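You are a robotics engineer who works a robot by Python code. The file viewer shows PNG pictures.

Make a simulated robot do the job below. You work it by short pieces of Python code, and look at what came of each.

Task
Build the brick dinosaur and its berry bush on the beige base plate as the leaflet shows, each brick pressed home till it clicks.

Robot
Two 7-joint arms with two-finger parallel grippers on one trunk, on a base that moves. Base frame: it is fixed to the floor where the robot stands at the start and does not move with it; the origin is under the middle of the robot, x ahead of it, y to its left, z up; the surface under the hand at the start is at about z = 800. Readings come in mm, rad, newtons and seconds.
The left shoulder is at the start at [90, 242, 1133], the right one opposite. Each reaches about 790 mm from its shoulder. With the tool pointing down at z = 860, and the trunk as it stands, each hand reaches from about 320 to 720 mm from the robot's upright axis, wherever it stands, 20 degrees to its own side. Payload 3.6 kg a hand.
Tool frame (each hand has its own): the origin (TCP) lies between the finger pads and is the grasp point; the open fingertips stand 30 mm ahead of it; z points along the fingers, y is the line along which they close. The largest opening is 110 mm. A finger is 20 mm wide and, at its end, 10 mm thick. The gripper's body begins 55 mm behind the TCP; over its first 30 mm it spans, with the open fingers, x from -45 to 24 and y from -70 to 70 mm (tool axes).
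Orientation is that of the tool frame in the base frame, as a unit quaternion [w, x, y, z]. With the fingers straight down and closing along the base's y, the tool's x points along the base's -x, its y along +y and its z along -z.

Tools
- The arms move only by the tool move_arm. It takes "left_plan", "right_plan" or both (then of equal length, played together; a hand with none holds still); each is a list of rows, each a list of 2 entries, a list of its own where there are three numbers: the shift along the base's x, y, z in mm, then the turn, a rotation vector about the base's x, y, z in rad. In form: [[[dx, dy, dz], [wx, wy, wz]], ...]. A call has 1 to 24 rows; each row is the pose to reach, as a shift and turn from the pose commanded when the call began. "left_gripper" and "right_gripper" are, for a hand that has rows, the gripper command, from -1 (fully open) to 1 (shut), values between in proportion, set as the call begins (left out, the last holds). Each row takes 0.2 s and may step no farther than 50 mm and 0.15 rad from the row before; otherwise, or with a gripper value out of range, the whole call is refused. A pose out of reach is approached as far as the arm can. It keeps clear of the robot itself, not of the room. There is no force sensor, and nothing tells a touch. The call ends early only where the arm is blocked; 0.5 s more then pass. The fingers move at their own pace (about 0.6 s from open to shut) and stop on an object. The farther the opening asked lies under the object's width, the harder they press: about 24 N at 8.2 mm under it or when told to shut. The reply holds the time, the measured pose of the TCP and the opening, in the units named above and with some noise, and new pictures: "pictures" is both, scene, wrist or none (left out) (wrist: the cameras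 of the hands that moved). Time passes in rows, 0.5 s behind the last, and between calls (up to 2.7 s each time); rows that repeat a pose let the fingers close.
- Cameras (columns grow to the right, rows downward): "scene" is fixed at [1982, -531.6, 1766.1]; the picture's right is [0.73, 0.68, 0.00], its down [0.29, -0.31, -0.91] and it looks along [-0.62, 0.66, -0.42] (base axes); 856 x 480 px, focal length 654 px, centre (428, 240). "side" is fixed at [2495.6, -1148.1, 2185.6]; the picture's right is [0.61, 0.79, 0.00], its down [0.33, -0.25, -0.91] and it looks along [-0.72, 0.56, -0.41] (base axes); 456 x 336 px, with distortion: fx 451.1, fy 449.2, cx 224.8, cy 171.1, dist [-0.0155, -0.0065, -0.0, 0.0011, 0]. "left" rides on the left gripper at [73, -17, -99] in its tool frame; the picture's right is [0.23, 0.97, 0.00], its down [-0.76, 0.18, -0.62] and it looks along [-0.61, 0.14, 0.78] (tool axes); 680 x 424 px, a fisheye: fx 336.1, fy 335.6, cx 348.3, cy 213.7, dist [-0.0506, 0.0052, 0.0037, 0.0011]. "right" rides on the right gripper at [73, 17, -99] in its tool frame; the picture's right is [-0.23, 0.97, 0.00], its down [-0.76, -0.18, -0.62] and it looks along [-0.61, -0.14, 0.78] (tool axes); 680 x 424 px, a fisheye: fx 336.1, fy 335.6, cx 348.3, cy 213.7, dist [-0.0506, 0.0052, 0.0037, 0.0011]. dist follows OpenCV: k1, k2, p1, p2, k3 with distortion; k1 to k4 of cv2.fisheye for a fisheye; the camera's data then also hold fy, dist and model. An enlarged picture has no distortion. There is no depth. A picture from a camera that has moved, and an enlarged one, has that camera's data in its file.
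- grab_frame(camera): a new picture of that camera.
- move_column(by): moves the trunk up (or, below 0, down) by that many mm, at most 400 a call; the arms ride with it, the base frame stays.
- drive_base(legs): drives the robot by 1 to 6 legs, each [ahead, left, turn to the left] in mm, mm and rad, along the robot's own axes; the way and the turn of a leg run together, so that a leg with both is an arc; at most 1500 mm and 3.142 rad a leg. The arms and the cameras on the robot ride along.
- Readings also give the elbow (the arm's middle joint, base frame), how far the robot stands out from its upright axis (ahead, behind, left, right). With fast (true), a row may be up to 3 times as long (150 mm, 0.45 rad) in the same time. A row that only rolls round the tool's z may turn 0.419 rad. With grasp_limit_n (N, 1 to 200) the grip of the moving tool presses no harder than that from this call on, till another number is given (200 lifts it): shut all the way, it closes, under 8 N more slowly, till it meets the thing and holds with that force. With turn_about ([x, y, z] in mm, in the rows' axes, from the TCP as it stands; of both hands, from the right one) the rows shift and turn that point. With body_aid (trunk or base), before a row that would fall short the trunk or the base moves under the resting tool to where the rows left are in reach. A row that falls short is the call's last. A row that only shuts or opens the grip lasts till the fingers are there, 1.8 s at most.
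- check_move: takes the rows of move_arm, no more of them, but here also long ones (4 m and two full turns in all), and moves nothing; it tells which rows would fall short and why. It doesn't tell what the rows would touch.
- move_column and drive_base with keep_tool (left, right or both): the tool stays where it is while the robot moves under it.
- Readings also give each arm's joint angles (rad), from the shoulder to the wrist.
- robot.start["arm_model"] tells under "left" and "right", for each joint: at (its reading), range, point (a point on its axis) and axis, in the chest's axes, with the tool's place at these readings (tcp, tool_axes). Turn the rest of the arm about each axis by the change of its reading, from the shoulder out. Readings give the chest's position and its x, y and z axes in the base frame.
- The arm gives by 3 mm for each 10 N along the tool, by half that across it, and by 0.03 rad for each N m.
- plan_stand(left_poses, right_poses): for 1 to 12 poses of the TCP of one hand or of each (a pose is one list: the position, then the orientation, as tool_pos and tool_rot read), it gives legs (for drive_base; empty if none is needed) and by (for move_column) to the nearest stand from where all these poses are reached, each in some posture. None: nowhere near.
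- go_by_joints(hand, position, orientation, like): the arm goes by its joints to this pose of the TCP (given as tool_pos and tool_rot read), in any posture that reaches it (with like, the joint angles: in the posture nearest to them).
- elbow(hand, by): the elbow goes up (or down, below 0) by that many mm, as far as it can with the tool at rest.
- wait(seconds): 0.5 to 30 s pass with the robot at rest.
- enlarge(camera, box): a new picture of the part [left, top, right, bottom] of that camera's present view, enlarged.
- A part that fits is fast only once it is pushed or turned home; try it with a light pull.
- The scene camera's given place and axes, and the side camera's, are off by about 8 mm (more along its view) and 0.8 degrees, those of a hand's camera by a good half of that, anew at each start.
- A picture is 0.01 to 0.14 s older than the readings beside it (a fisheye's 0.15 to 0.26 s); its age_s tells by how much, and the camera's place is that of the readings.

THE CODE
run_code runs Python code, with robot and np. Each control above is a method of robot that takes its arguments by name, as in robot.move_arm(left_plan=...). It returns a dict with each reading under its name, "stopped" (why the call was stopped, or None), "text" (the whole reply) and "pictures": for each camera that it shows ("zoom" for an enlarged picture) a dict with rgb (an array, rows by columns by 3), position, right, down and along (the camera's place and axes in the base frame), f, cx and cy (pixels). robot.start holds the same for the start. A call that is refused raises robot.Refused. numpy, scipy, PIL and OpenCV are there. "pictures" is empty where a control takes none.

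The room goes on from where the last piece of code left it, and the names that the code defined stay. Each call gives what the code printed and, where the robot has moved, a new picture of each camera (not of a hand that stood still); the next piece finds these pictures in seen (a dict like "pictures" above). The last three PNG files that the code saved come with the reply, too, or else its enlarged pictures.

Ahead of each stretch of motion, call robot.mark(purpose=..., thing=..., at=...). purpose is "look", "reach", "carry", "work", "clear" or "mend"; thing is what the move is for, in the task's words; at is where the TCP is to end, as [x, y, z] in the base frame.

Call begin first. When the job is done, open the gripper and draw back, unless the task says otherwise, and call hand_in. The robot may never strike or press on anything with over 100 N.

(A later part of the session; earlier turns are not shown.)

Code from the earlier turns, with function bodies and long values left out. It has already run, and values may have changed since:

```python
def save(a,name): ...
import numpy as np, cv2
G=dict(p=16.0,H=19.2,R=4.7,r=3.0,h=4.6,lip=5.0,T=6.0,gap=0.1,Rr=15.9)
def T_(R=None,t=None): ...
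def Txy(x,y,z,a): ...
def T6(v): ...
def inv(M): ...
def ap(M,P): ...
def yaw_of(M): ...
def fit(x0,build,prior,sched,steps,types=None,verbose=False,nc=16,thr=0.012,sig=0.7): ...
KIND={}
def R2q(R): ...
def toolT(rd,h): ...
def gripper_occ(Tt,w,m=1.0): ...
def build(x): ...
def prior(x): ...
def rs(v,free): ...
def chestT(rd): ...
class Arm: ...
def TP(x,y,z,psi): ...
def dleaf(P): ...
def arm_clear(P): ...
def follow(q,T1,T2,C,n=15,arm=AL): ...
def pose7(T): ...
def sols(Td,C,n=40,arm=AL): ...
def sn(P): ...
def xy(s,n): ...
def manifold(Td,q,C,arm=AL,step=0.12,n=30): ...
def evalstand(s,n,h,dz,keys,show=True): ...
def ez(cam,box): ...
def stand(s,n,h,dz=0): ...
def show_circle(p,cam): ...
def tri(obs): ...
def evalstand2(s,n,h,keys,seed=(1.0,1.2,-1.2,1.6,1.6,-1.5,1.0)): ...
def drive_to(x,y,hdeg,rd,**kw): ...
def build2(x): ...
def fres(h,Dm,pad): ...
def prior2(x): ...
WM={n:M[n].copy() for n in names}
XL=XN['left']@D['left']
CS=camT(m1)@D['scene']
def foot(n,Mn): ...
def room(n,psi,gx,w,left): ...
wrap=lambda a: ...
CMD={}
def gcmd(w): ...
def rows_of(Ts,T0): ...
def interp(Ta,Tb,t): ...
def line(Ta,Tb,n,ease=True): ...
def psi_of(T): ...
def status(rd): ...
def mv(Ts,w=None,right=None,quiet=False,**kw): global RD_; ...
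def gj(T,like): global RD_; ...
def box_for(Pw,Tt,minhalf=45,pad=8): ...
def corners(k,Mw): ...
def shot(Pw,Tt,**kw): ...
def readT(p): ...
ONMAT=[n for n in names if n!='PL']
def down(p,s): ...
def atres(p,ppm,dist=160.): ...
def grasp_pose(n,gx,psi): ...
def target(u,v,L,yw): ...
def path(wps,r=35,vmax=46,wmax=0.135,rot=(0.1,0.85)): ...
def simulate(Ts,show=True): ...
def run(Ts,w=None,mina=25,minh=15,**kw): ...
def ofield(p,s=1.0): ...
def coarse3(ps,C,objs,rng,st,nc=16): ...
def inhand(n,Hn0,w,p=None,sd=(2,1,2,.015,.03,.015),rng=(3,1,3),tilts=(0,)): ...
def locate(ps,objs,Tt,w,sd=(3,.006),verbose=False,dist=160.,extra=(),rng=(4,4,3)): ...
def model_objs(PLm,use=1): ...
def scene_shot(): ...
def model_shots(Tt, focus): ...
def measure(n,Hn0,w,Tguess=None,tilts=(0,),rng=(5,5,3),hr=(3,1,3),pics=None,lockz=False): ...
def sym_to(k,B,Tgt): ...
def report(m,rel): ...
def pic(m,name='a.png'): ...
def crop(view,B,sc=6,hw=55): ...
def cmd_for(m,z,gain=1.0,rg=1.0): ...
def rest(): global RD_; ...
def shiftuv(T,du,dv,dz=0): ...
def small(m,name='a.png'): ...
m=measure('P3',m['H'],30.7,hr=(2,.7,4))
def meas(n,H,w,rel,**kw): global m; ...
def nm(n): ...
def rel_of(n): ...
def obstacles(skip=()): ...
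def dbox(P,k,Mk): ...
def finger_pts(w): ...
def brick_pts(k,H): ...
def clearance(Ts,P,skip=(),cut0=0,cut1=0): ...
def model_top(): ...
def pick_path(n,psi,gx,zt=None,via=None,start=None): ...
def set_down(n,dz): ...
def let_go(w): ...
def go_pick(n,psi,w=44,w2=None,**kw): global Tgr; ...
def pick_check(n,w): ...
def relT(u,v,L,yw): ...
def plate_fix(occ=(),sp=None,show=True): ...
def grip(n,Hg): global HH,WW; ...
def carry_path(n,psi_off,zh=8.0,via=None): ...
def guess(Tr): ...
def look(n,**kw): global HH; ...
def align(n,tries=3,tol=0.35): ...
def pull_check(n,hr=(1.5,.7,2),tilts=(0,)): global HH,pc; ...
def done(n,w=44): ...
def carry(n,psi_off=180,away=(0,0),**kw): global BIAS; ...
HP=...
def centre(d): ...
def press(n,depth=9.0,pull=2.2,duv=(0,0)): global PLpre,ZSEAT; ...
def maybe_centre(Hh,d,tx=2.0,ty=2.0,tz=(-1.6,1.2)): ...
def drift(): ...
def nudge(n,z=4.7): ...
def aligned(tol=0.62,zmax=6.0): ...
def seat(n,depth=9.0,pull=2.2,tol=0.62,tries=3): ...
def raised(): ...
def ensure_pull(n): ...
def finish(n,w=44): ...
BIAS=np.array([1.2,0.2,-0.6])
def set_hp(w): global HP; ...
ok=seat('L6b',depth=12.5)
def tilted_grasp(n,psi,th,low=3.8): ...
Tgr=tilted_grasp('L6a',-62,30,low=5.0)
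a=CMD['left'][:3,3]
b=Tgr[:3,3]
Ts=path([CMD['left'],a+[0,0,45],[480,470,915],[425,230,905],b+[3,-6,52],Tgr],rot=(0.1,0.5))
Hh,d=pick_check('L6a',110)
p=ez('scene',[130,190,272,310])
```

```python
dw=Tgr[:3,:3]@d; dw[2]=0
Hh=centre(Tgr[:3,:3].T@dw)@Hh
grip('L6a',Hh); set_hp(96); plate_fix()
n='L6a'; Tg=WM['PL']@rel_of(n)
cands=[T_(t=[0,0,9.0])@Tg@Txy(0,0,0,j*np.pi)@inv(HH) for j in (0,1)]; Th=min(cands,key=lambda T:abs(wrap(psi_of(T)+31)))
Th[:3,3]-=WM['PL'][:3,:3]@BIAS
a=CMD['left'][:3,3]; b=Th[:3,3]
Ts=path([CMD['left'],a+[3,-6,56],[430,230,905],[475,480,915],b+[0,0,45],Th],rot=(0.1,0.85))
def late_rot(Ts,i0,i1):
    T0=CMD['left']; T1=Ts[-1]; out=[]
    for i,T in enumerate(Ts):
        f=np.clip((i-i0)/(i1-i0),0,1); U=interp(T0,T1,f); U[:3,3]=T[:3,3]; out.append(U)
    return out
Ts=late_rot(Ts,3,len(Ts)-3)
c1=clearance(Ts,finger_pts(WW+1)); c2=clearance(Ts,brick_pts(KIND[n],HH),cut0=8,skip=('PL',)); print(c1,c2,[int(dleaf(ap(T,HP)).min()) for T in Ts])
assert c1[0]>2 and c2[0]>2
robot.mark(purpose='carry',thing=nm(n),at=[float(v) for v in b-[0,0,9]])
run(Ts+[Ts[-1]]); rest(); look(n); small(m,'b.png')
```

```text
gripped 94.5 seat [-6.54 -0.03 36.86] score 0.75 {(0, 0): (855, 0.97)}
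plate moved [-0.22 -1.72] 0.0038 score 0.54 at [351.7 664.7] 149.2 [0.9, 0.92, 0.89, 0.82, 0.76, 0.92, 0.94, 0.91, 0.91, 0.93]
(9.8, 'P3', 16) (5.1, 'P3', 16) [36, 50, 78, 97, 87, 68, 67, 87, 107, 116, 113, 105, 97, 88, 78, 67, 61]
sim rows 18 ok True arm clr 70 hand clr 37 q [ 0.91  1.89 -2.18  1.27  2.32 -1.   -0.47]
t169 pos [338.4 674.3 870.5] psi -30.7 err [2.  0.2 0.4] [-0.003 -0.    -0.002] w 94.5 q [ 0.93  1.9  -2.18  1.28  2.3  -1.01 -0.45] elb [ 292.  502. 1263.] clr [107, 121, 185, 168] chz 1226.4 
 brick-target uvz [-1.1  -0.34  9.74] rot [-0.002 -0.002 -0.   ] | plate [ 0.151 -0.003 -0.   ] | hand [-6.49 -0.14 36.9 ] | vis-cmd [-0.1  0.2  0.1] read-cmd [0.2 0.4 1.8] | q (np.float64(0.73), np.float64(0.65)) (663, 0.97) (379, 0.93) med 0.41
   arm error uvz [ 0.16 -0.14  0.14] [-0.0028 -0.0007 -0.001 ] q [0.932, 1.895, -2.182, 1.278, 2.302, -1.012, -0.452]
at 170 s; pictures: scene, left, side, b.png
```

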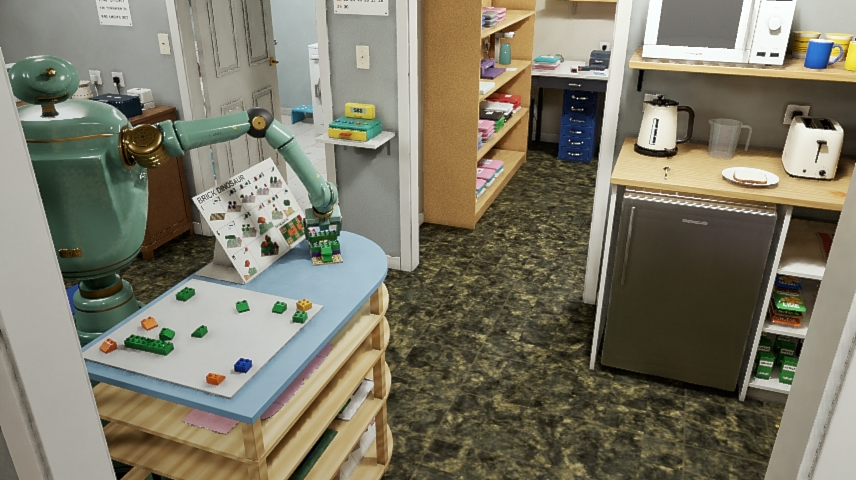

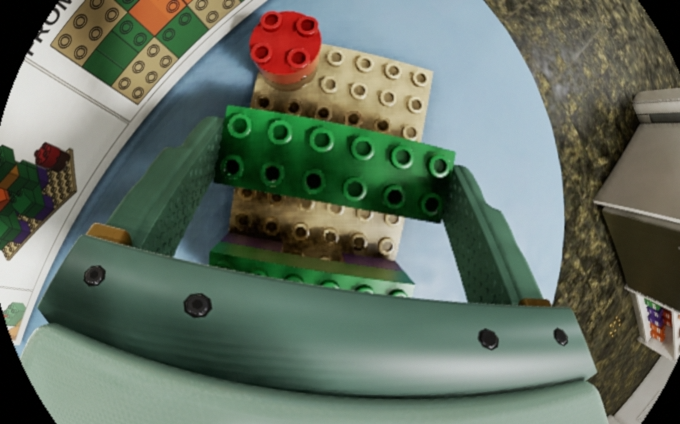

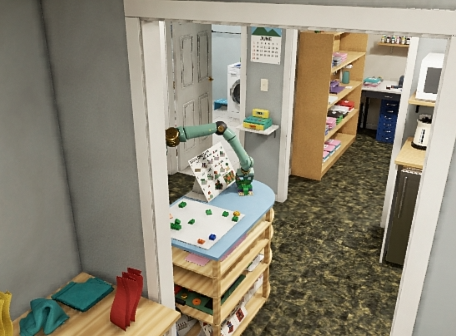

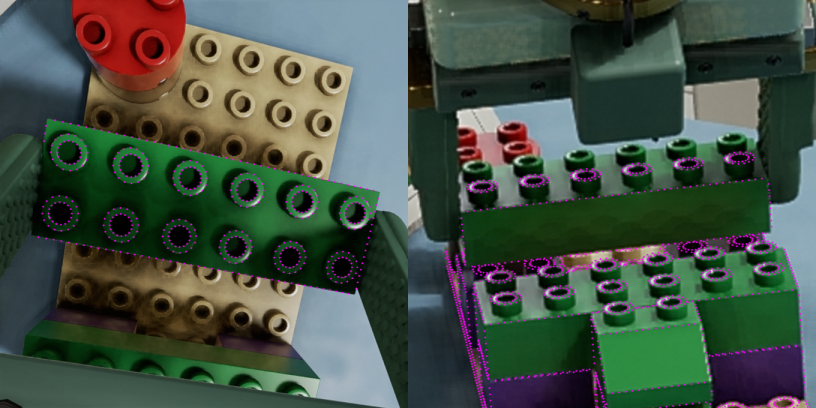

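```python
def press(n,depth=9.0,pull=2.2,duv=(0,0)):
    global ZSEAT,PLpre
    T0=CMD['left']; z0=m['d'][2]; ZSEAT=T0[2,3]-z0; PLpre=WM['PL'].copy()
    tz=WM['PL'][:3,:3].T@T0[:3,2]; f=-tz[2]*0.15*tz+np.array([0,0,-0.15]); lean=f[:2]/-f[2]
    zs=[z0-1.2,0.5,-0.5*depth,-depth,-depth,-0.45*depth]+([pull] if pull else [-0.5])
    robot.mark(purpose='work',thing=nm(n),at=[float(T0[0,3]),float(T0[1,3]),float(ZSEAT)])
    mv([shiftuv(T0,duv[0]+lean[0]*max(-z,0),duv[1]+lean[1]*max(-z,0),z-z0) for z in zs]); rest()
EEQ=np.array([0.5,0.1,-0.2])
ok=seat('L6a',depth=11.2,pull=2.6); print(ok)
```

```text
brick-target uvz [ 1.02 -0.45  4.88] rot [-0.001 -0.005  0.   ] | plate [0.039 0.006 0.   ] | hand [-6.43 -0.13 36.93] | vis-cmd [-0.9  1.1  0.2] read-cmd [-1.2  1.7  2.9] | q (np.float64(0.73), np.float64(0.65)) (663, 0.97) (359, 0.92) med 0.40
   arm error uvz [ 1.36 -0.49  0.22] [-0.0024 -0.0006 -0.0005] q [0.942, 1.881, -2.211, 1.265, 2.313, -0.995, -0.466]
 brick-target uvz [-0.66 -0.13  4.31] rot [-0.    -0.004 -0.   ] | plate [-0.032 -0.013 -0.   ] | hand [-6.47 -0.14 36.92] | vis-cmd [-0.1  0.6 -0.3] read-cmd [1.2 0.7 2.6] | q (np.float64(0.73), np.float64(0.66)) (663, 0.97) (357, 0.91) med 0.41
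   arm error uvz [ 0.36 -0.45 -0.28] [-0.0024 -0.0011 -0.001 ] q [0.941, 1.88, -2.208, 1.265, 2.313, -0.997, -0.461]
 brick-target uvz [0.07 0.07 3.82] rot [-0.001 -0.003 -0.001] | plate [0.234 0.636 0.001] | hand [-6.49 -0.12 36.93] | vis-cmd [-0.9  0.  -1.1] read-cmd [-0.1  0.6  0.4] | q (np.float64(0.74), np.float64(0.64)) (663, 0.97) (357, 0.9) med 0.41
   arm error uvz [ 0.78  0.45 -1.13] [-0.0023 -0.0008 -0.0005] q [0.941, 1.88, -2.21, 1.269, 2.311, -0.991, -0.461]
t175 pos [335.3 676.3 861.8] psi -30.7 err [-0.3  2.2 -1.9] [-0.001 -0.001 -0.002] w 94.5 q [ 0.94  1.87 -2.22  1.26  2.32 -0.98 -0.47] elb [ 298.  501. 1258.] clr [106, 120, 183, 162] chz 1226.3 
PULL: brick on its seat uvz [ 0.24  0.01 -0.01] [ 0.    -0.007 -0.001] slip [0.05 0.03 0.07] | scene sees brick raised by 1.4 q 0.73 0.64 0.43
True
at 175 s; pictures: scene, left, side, a.png
```

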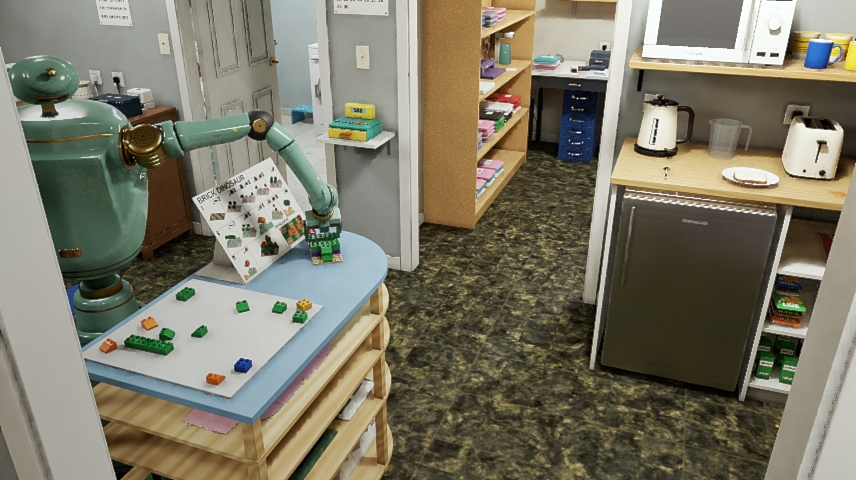

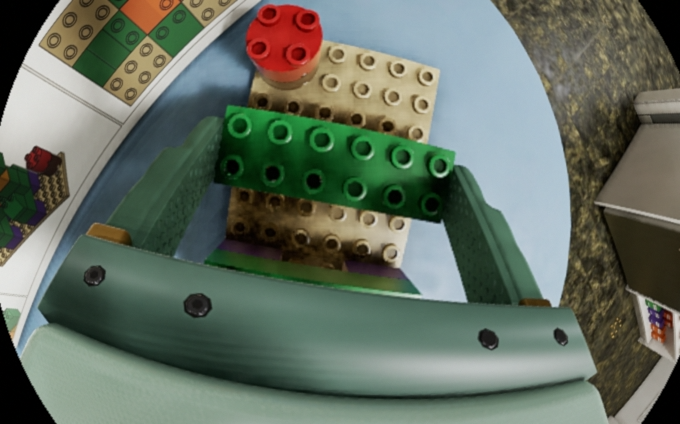

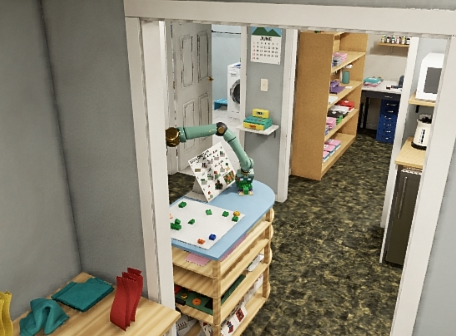

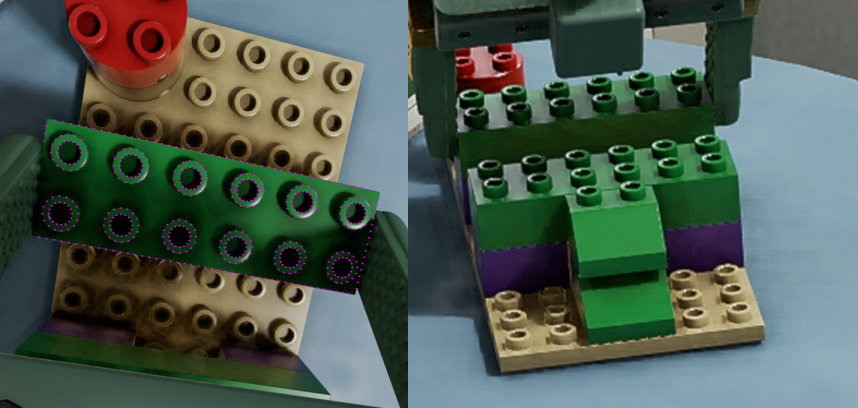

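```python
print([(gx,room('L8',26,gx,42,ONMAT)) for gx in (-12,-8,-4,0,4,8,12,16)])
```

```text
[(-12, (5.3, 'Gs1')), (-8, (2.9, 'Gs1')), (-4, (2.9, 'Gs1')), (0, (2.9, 'Gs1')), (4, (2.9, 'Gs1')), (8, (2.9, 'Gs1')), (12, (2.9, 'Gs1')), (16, (4.0, 'Gs1'))]
at 175 s; pictures: none, as the robot has not moved
```

```python
finish('L6a',108)
Tl=CMD['left'].copy(); Tl[2,3]+=36
mv(line(CMD['left'],Tl,2),quiet=True)
set_hp(60)
Tgr=grasp_pose('L8',9,26); Thv=T_(t=[0,0,25])@Tgr; a=CMD['left'][:3,3]; b=Thv[:3,3]
Ts=path([CMD['left'],[470,490,915],b+[0,0,30],Thv],rot=(0.03,0.85))
print(clearance(Ts,finger_pts(108))); 
robot.mark(purpose='reach',thing=nm('L8'),at=[float(v) for v in Tgr[:3,3]])
run(Ts,w=41); rest()
Tg0=Tgr; Tgr=Thv; Hh,d=pick_check('L8',41); Tgr=Tg0
```

```text
opening 108.6
(9.3, 'Gs1', 18)
sim rows 19 ok True arm clr 56 hand clr 92 q [ 0.98  0.84 -1.12  1.7   1.7  -1.85  2.47]
t182 pos [497.3  -3.3 872.2] psi 25.9 err [1.1 0.7 0.9] [ 0.004  0.001 -0.002] w 41.2 q [ 0.99  0.86 -1.13  1.71  1.7  -1.83  2.47] elb [ 434.  282. 1092.] clr [56, 60, 148, 336] chz 1226.1 
brick in tool, off by [ 1.8 -1.5  0.9] [-0.004 -0.006  0.002] score 0.72 {(0, 0): (1083, 0.93)}
at 183 s; pictures: scene, left, side, a.png
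```

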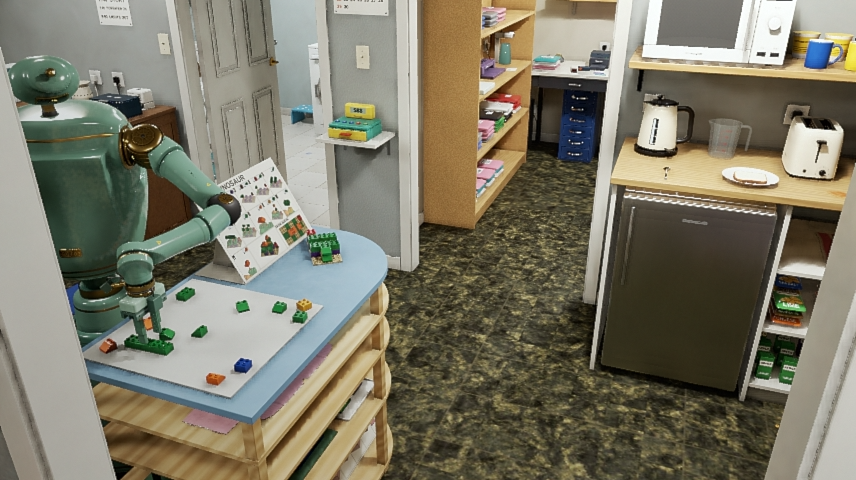

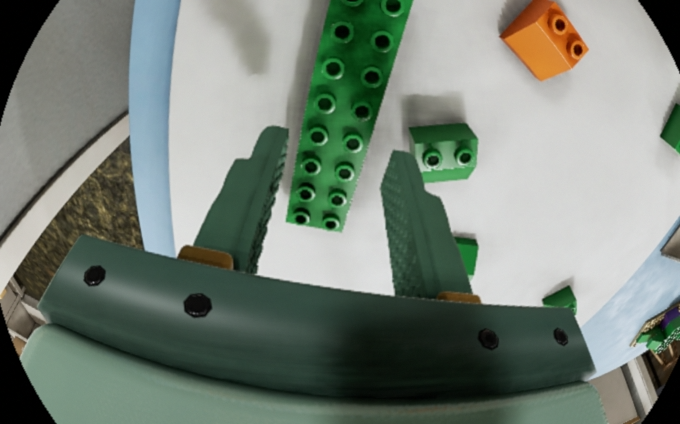

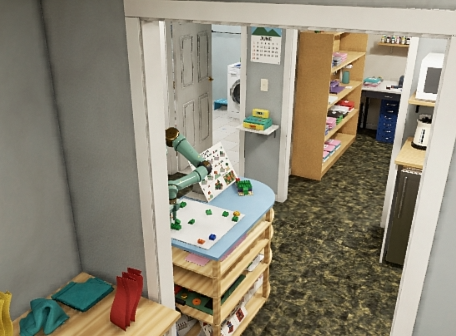

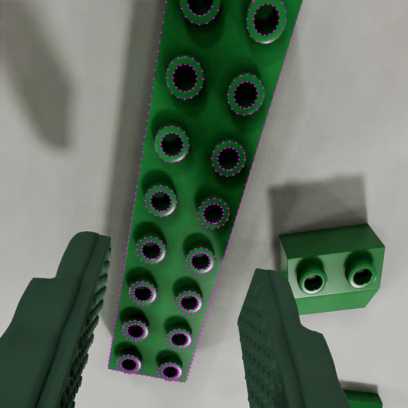

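```python
dd=np.array([d[0]*.8,d[1]*.85,25+d[2]+0.3]); Tn=CMD['left']@T_(t=dd)
T1=CMD['left']@T_(t=[dd[0],dd[1],7]); mv([T1,interp(T1,Tn,.65),Tn],quiet=True)
Hh=T_(t=-dd)@Hh
BIAS=np.array([1.0,-0.2,-0.3]); EEQ=np.array([0.9,0.1,-0.2]); set_hp(44)
grip('L8',Hh); carry('L8',zh=8.5); look('L8'); pic(m,'b.png')
```

```text
gripped 30.6 seat [ 9.6   0.09 36.84] score 0.71 {(0, 0): (1109, 0.94)}
plate moved [1.38 0.8 ] 0.0040 score 0.57 at [349.5 664.3] 149.5 [0.88, 0.79, 0.82, 0.81, 0.96, 0.92, 0.91, 0.91, 0.94, 0.9]
clearance fingers (10.7, 'Gs1', 0) brick (4.0, 'L6a', 18)
sim rows 20 ok True arm clr 56 hand clr 101 q [ 1.35  2.26 -2.18  1.37  2.34 -0.95 -0.78]
t189 pos [359.4 659.5 890.2] psi -30.3 err [0.9 0.8 0. ] [ 0.002 -0.001 -0.003] w 30.6 q [ 1.36  2.27 -2.18  1.37  2.33 -0.95 -0.76] elb [ 176.  533. 1266.] clr [112, 126, 137, 164] chz 1226.5 
 brick-target uvz [-0.21  1.5   7.94] rot [0.    0.    0.005] | plate [0.066 0.059 0.001] | hand [ 9.83 -0.09 36.8 ] | vis-cmd [-1.  -0.7 -0.9] read-cmd [-1.2 -0.7  0.7] | q (np.float64(0.69), np.float64(0.61)) (849, 0.96) (814, 0.92) med 0.44
   arm error uvz [ 0.52  1.09 -0.93] [ 0.001  -0.0028  0.0057] q [1.356, 2.267, -2.176, 1.37, 2.327, -0.951, -0.764]
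at 190 s; pictures: scene, left, side, b.png
```

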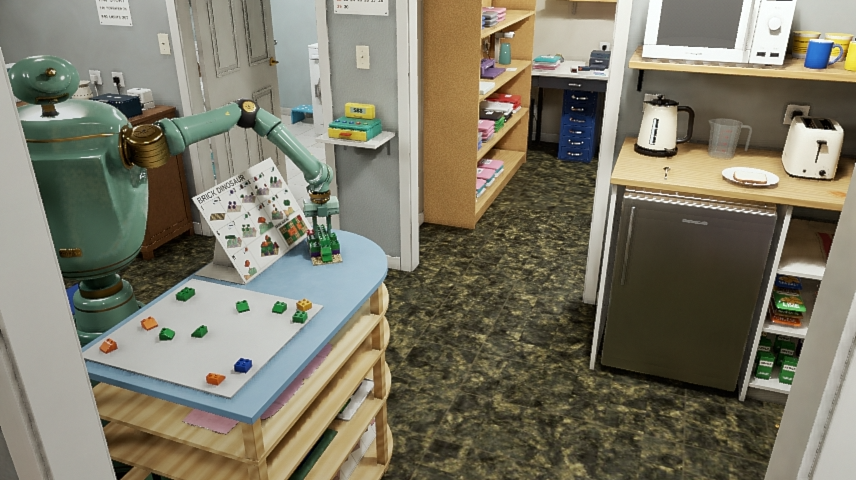

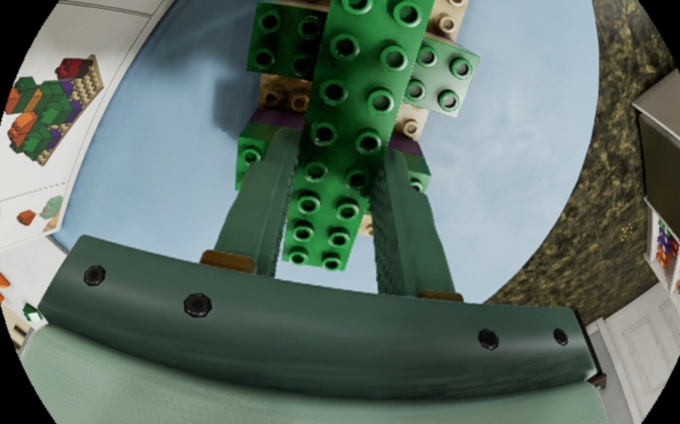

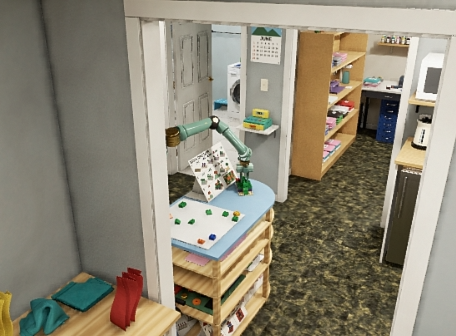

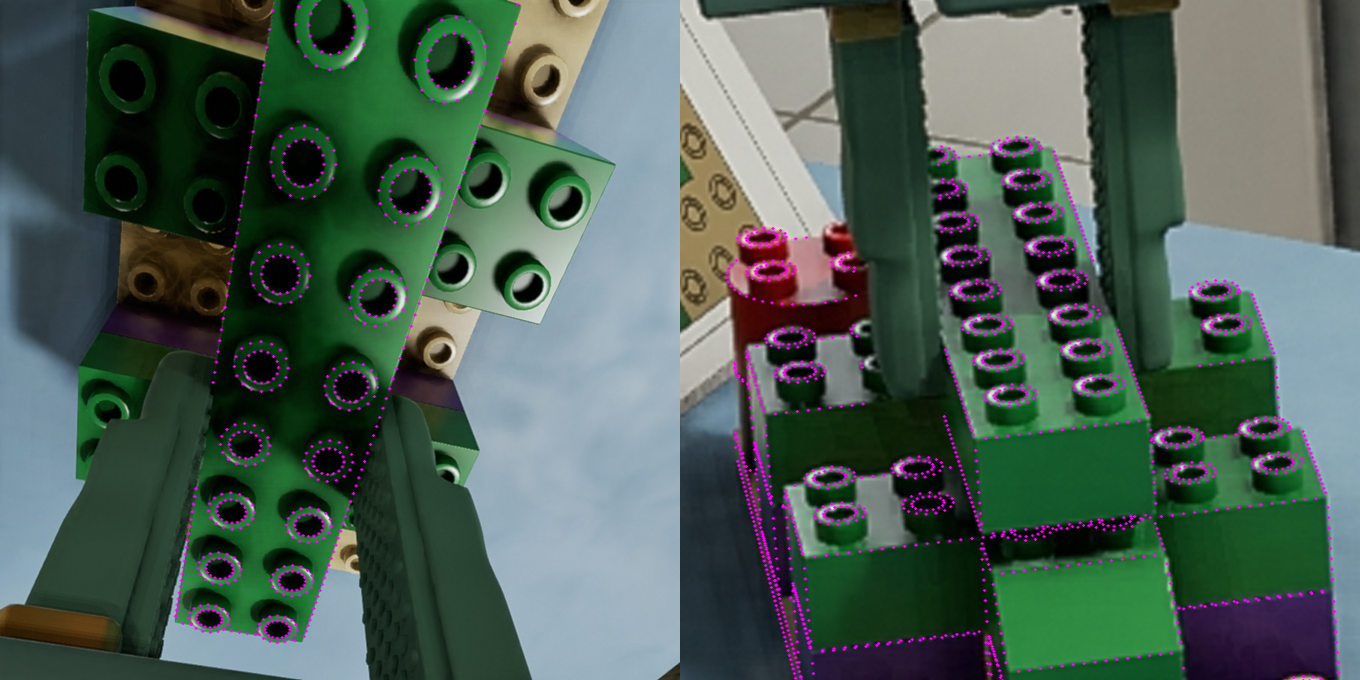

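```python
ok=seat('L8',depth=13.5,pull=2.6,tol=0.72); print(ok)
```

```text
brick-target uvz [-0.16 -0.03  5.48] rot [ 0.001 -0.     0.006] | plate [ 0.007  0.031 -0.   ] | hand [ 9.86 -0.1  36.76] | vis-cmd [-0.7 -0.4  0. ] read-cmd [-0.6  0.9  0.9] | q (np.float64(0.69), np.float64(0.59)) (849, 0.96) (812, 0.92) med 0.44
   arm error uvz [0.47 0.68 0.01] [ 0.001  -0.0029  0.0056] q [1.368, 2.26, -2.187, 1.358, 2.328, -0.953, -0.77]
t193 pos [359.5 659.3 884.8] psi -30.4 err [ 0.7 -0.4  0.8] [ 0.002 -0.001 -0.001] w 30.6 q [ 1.38  2.26 -2.2   1.35  2.33 -0.95 -0.77] elb [ 181.  534. 1263.] clr [111, 124, 134, 162] chz 1226.4 
PULL: brick on its seat uvz [-0.01 -0.09 -0.15] [-0.001  0.001  0.001] slip [-0.07 -0.02 -1.77] | scene sees brick raised by 3.6 q 0.69 0.65 0.48
True
at 193 s; pictures: scene, left, side, a.png
```

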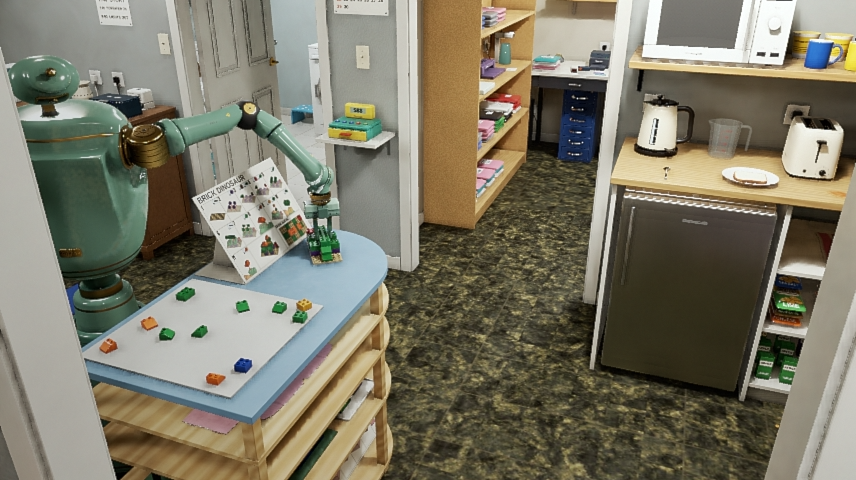

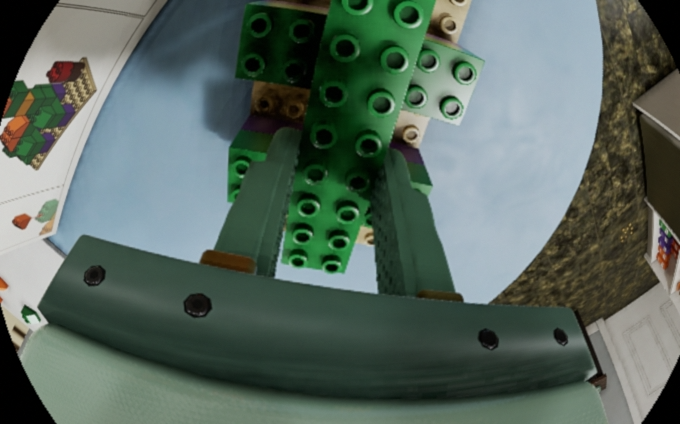

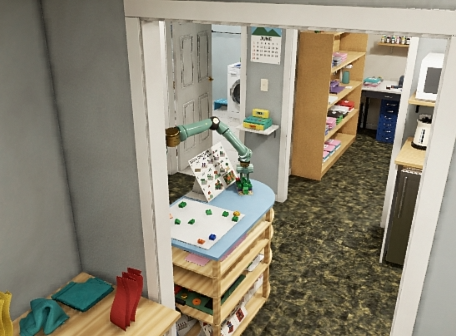

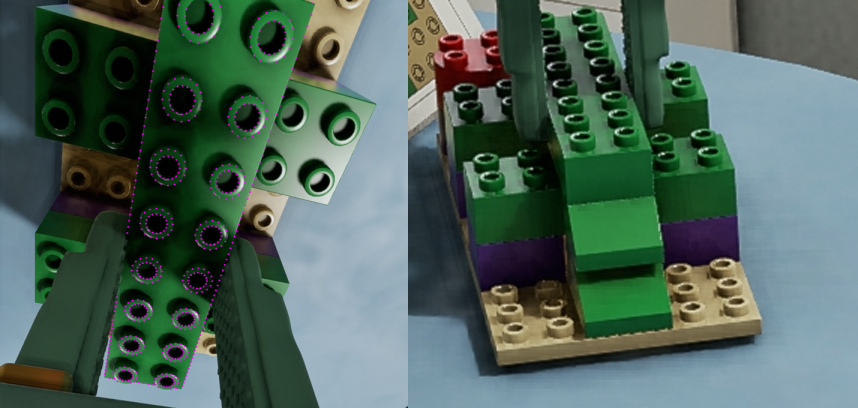

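```python
finish('L8',44)
go_pick('Gs2',30); rest()
Hh,d=pick_check('Gs2',44); Hh=maybe_centre(Hh,d,tx=1.4)
grip('Gs2',Hh); print('grasp in brick',inv(HH)[:3,3].round(1))
carry('Gs2',psi_off=-90,zh=8.5,away=(0,3.3)); look('Gs2'); pic(m,'b.png')
```

```text
opening 44.3
finger clearance (5.3, 'L8', 0)
sim rows 18 ok True arm clr 52 hand clr 106 q [ 0.68  1.11 -0.89  1.76  1.64 -1.67  2.24]
t198 pos [524.3 114.9 846.8] psi 29.9 err [-0.1  0.3  0.5] [-0.002 -0.001 -0.001] w 44.3 q [ 0.72  1.13 -0.95  1.76  1.64 -1.64  2.25] elb [ 406.  370. 1108.] clr [56, 56, 141, 262] chz 1226.5 
brick in tool, off by [-0.4 -0.5  0.8] [-0.003 -0.01   0.006] score 0.70 {(0, 0): (199, 0.83)}
gripped 30.8 seat [ 2.59  0.06 39.12] score 0.63 {(0, 0): (199, 0.84)}
grasp in brick [ 3.2  0.1 39.1]
plate moved [0.21 0.38] 0.0020 score 0.58 at [349.  664.1] 149.7 [0.89, 0.75, 0.85, 0.89, 0.92, 0.92, 0.89, 0.86, 0.94, 0.89, 0.93]
clearance fingers (6.8, 'L8', 15) brick (3.7, 'L8', 14)
sim rows 17 ok True arm clr 58 hand clr 95 q [ 1.09  2.22 -2.13  1.56  2.4  -0.72  0.8 ]
t203 pos [361.1 621.4 892.6] psi 59.6 err [0.2 2.4 0.1] [ 0.003 -0.001  0.005] w 30.8 q [ 1.11  2.23 -2.13  1.55  2.39 -0.74  0.8 ] elb [ 202.  523. 1304.] clr [113, 136, 157, 154] chz 1225.9 
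 brick-target uvz [0.84 1.92 8.84] rot [-0.012  0.008 -0.006] | plate [-0.005  0.026  0.001] | hand [ 2.86 -0.28 38.84] | vis-cmd [-0.9  2.7 -0.2] read-cmd [0.9 1.3 1.2] | q (np.float64(0.63), np.float64(0.64)) (159, 0.86) (43, 0.95) med 0.44
   arm error uvz [ 2.19 -1.87 -0.23] [ 0.0008  0.0013 -0.0033] q [1.108, 2.227, -2.129, 1.552, 2.388, -0.738, 0.801]
at 203 s; pictures: scene, left, side, a.png, b.png
```

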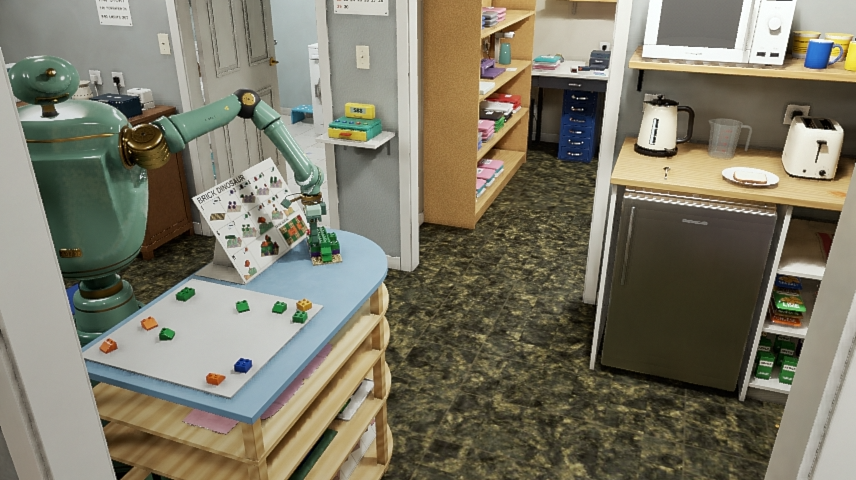

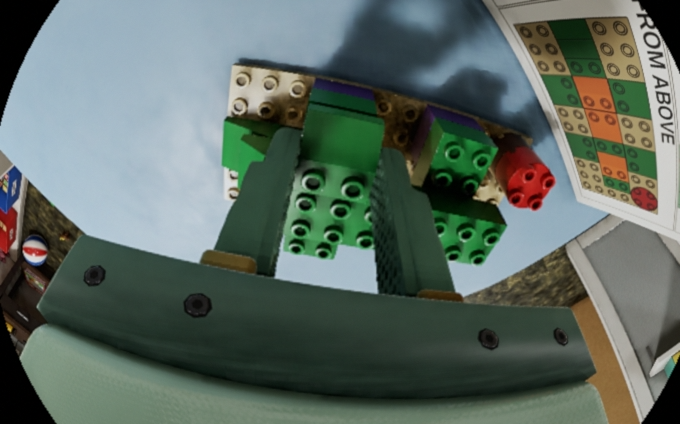

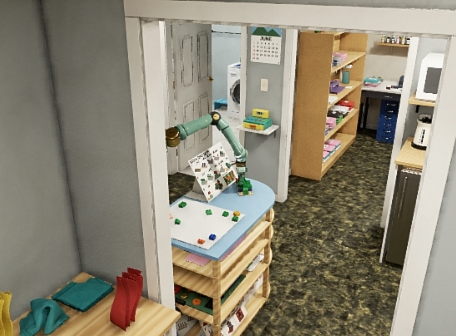

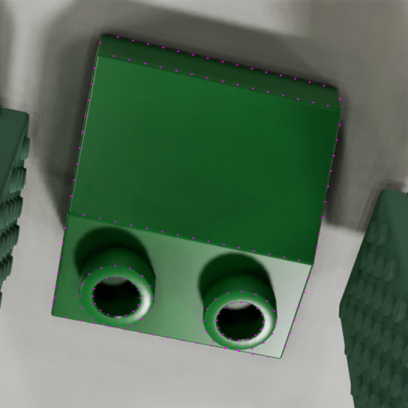

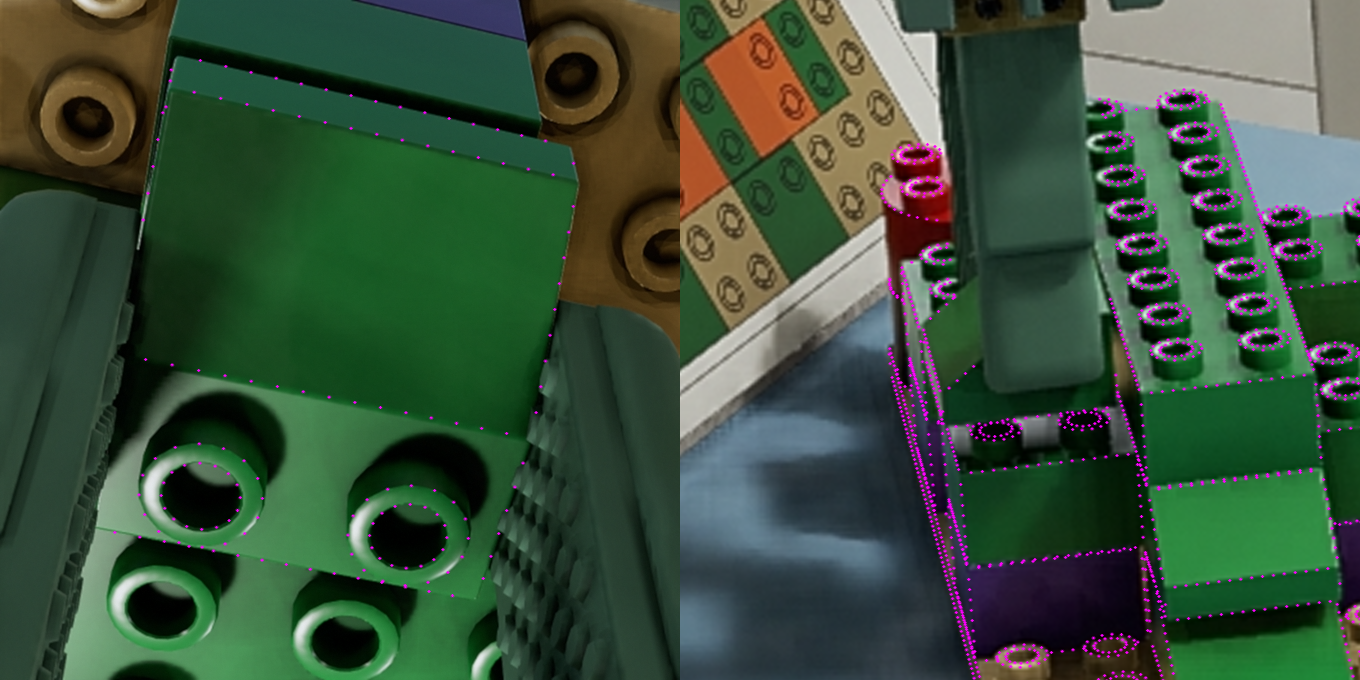

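```python
EEQ=np.array([1.3,-0.7,-0.2])
ok=seat('Gs2',depth=9,pull=2.0); print(ok)
```

```text
brick-target uvz [0.02 0.03 4.47] rot [-0.011  0.003 -0.003] | plate [0.005 0.028 0.   ] | hand [ 2.84 -0.21 38.92] | vis-cmd [-0.7  2.4 -0.4] read-cmd [0.4 0.  0.5] | q (np.float64(0.64), np.float64(0.64)) (159, 0.84) (45, 0.84) med 0.45
   arm error uvz [ 1.84 -1.7  -0.37] [ 0.0009  0.0015 -0.0037] q [1.122, 2.213, -2.143, 1.534, 2.391, -0.737, 0.796]
t206 pos [362.8 621.3 885.8] psi 59.7 err [0.4 0.7 0.1] [0.002 0.001 0.002] w 30.8 q [ 1.13  2.21 -2.15  1.53  2.39 -0.73  0.79] elb [ 204.  523. 1301.] clr [113, 134, 155, 152] chz 1225.8 
PULL: brick on its seat uvz [-0.17 -0.12 -0.  ] [-0.013  0.002 -0.   ] slip [ 0.01 -0.03 -0.04] | scene sees brick raised by 1.8 q 0.63 0.63 0.50
True
at 207 s; pictures: scene, left, side, a.png
```

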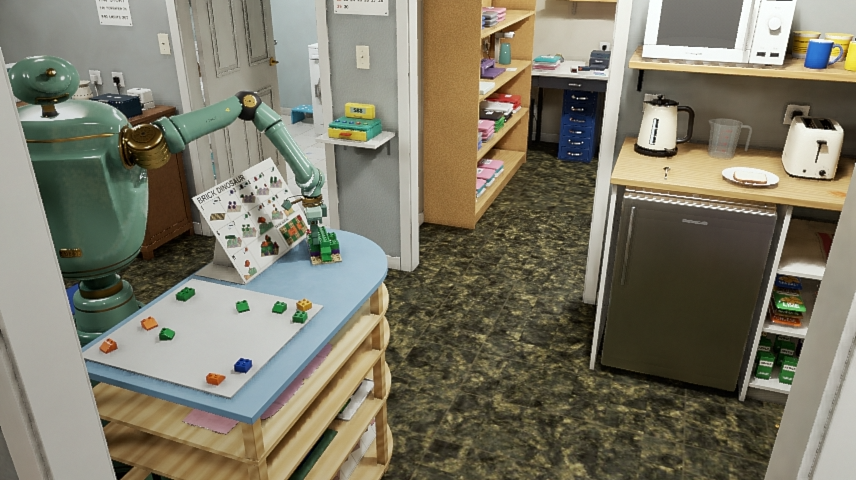

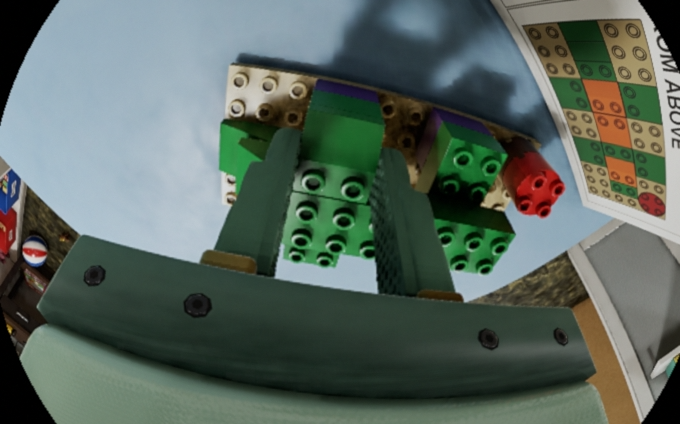

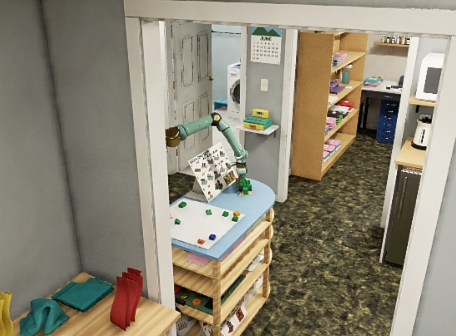

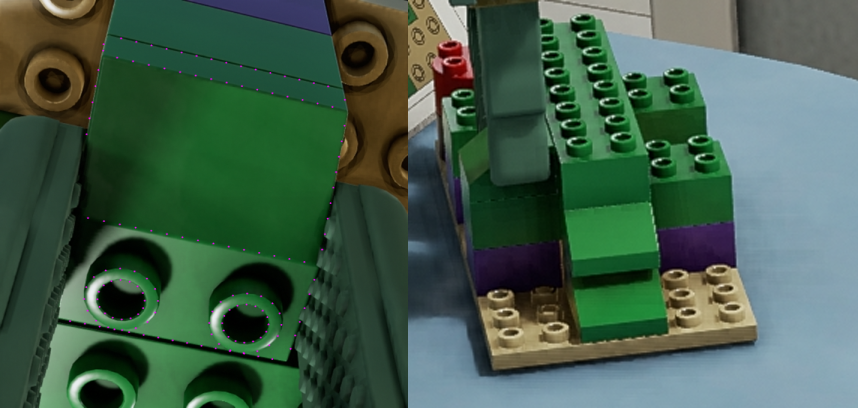

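```python
finish('Gs2',44); TIP=7.6
go_pick('Gs3',-18); rest()
Hh,d=pick_check('Gs3',44); Hh=maybe_centre(Hh,d,tx=1.4)
grip('Gs3',Hh); print('grasp in brick',inv(HH)[:3,3].round(1))
BIAS=np.array([1.3,-0.5,-0.3])
carry('Gs3',psi_off=-90,zh=8.5,away=(0,-3.3)); look('Gs3'); pic(m,'b.png')
```

```text
opening 44.7
finger clearance (6.0, 'Gs3', 13)
sim rows 15 ok True arm clr 89 hand clr 102 q [ 0.74  1.6  -1.3   1.95  1.61 -1.1   1.1 ]
t212 pos [492.4 264.4 846.1] psi -18.1 err [1.8 1.  0.2] [-0.002  0.     0.002] w 44.7 q [ 0.69  1.6  -1.25  1.94  1.61 -1.1   1.1 ] elb [ 365.  458. 1212.] clr [89, 101, 165, 160] chz 1226.0 
brick in tool, off by [ 0.6 -0.7 -0.2] [-0.   -0.01 -0.  ] score 0.71 {(0, 0): (208, 0.89)}
gripped 30.6 seat [-2.75 -0.04 37.97] score 0.64 {(0, 0): (199, 0.82)}
grasp in brick [ 2.3 -0.1 38. ]
plate moved [-0.28  1.58] -0.0037 score 0.55 at [348.4 662.5] 149.5 [0.89, 0.74, 0.85, 0.76, 0.93, 1.0, 0.91, 0.86, 0.91, 0.88, 0.94, 0.87]
clearance fingers (6.0, 'L8', 14) brick (3.0, 'L8', 13)
sim rows 16 ok True arm clr 93 hand clr 107 q [ 1.32  2.19 -2.32  1.15  2.66 -0.94  0.47]
t216 pos [339.1 703.9 891.2] psi 59.6 err [ 0.9 -1.9 -0.1] [-0.007  0.001 -0.004] w 30.6 q [ 1.45  2.26 -2.24  1.16  2.44 -1.05  0.63] elb [ 175.  533. 1249.] clr [108, 118, 127, 166] chz 1226.1 
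 brick-target uvz [-0.9  -1.38  8.45] rot [-0.009 -0.005  0.004] | plate [0.005 0.037 0.   ] | hand [-2.48 -0.12 37.66] | vis-cmd [-0.8 -0.8 -0.7] read-cmd [ 1.1 -2.4  1. ] | q (np.float64(0.57), np.float64(0.59)) (168, 0.79) (54, 0.96) med 0.47
   arm error uvz [ 0.25  1.13 -0.67] [ 0.0019 -0.0063  0.0029] q [1.449, 2.264, -2.243, 1.159, 2.438, -1.051, 0.63]
at 217 s; pictures: scene, left, side, a.png, b.png
```

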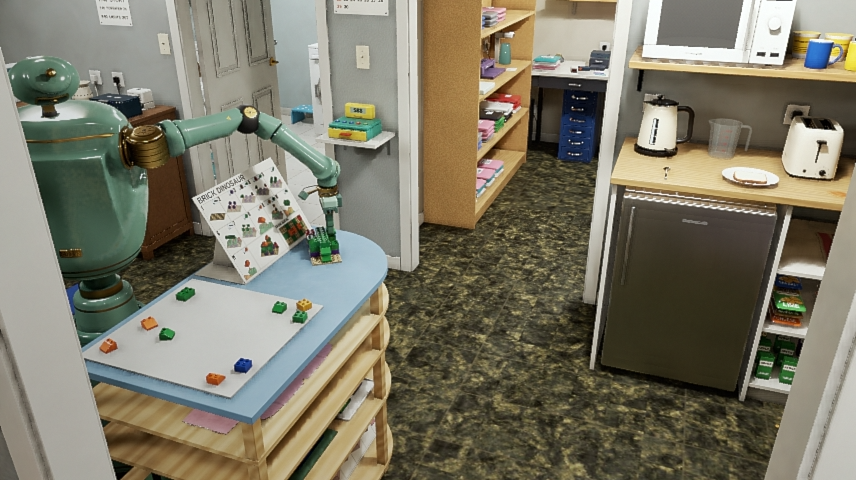

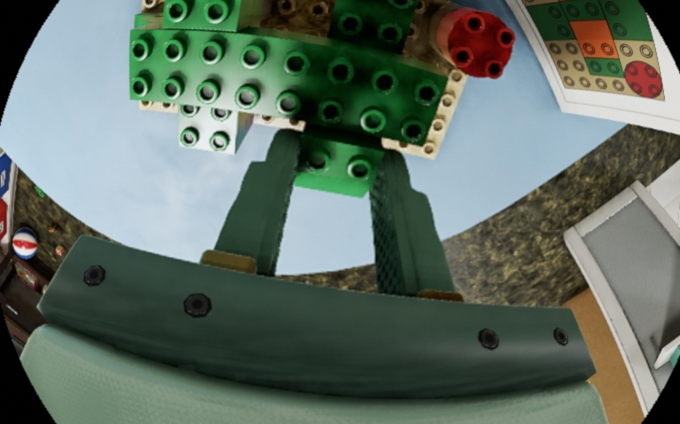

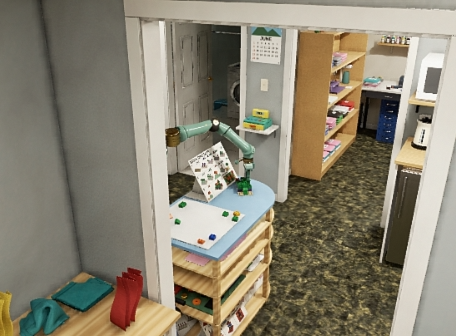

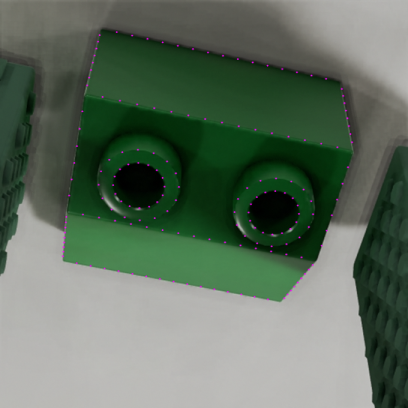

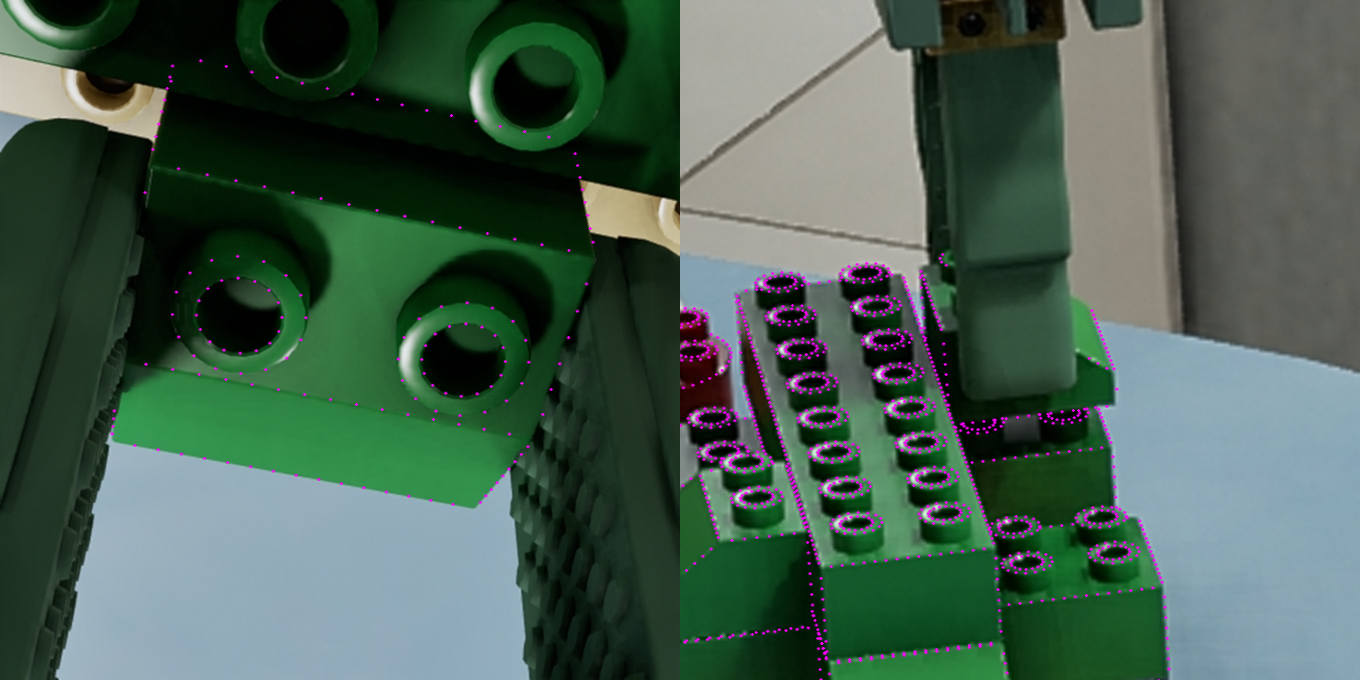

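```python
def measure(n,Hn0,w,Tguess=None,tilts=(0,),rng=(5,5,3),hr=(3,1,3),pics=None):
    k=KIND[n]
    ph=shot(corners(k,Hn0),np.eye(4)) if pics is None else pics[0]
    Hh,ih,_=inhand(n,Hn0,w,p=ph,tilts=tilts,rng=hr,sd=(1,.5,1,.008,.012,.008)); Tr=readT(ph)
    Tt=Tr if Tguess is None else Tguess(Tr)
    ps=model_shots(Tt,None) if pics is None else pics[1]; sp=scene_shot() if pics is None else pics[2]
    Tw,il,_=locate(ps,model_objs(WM['PL']),Tt,w,extra=[(k,Hh,0)],rng=rng)
    go=gripper_occ(np.eye(4),w+2.2,0.6); go2=gripper_occ(np.eye(4),w+2.2,1.5); PL0=WM['PL'].copy(); pp=[atres(p,6) for p in ps]; phh=atres(ph,8,135.)
    def b(x):
        PLm=PL0@Txy(x[0],x[1],0,x[2]); T=PLm@inv(PL0)@Tw@T6(x[3:9]); B=T@Hh@T6(x[9:15])
        o=model_objs(PLm); g1=[(kk,T,0) for kk,_,_ in go]; g2=[(kk,T,0) for kk,_,_ in go2]
        return G,[(phh,T@XL,[(k,B,1)]+g1+model_objs(PLm,0)),(sp,CS,[(k,B,1.5)]+o+g2)]+[(p,T@XL,[(k,B,0)]+o+g2) for p in pp]
    x,info=fit(np.zeros(15),b,lambda x:x/np.r_[3,3,.03,[2]*3,[.01]*3,[1]*3,[.012]*3],(3,2.5,2),np.r_[.05,.05,1e-4,[.05]*3,[1e-4]*3,[.05]*3,[1e-4]*3],sig=1.5,nc=24)
    PLm=PL0@Txy(x[0],x[1],0,x[2]); T=PLm@inv(PL0)@Tw@T6(x[3:9]); H2=Hh@T6(x[9:15])
    return dict(PL=PLm,T=T,H=H2,B=T@H2,Tr=Tr,x=x,info=info,views=b(x)[1],pics=(ph,ps,sp),sc=(round(float(ih['score']),2),round(float(il['score']),2)),n=n)
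EEQ=np.array([0.9,0.2,-0.2])
ok=seat('Gs3',depth=9,pull=2.0); print(ok)
```

```text
brick-target uvz [ 0.38 -0.41  4.53] rot [-0.006  0.003  0.004] | plate [ 0.006 -0.    -0.   ] | hand [-2.43 -0.1  37.55] | vis-cmd [-1.2  0.2 -0.8] read-cmd [-0.3  0.3  0.4] | q (0.5, 0.6) (149, 0.89) (49, 0.98) med 0.46
   arm error uvz [ 1.18  0.46 -0.82] [0.0045 0.002  0.0023] q [1.47, 2.267, -2.257, 1.15, 2.44, -1.049, 0.618]
t220 pos [336.7 705.8 883.4] psi 59.6 err [-0.2  1.4 -1.2] [ 0.002  0.001 -0.004] w 30.6 q [ 1.52  2.28 -2.24  1.14  2.38 -1.08  0.65] elb [ 166.  535. 1235.] clr [105, 109, 113, 159] chz 1225.0 
PULL: brick on its seat uvz [ 0.09 -0.4  -0.32] [-0.01  -0.001  0.004] slip [-0.19  0.15  0.15] | scene sees brick raised by 2.5 q 0.50 0.58 0.49
True
at 220 s; pictures: scene, left, side, a.png
```

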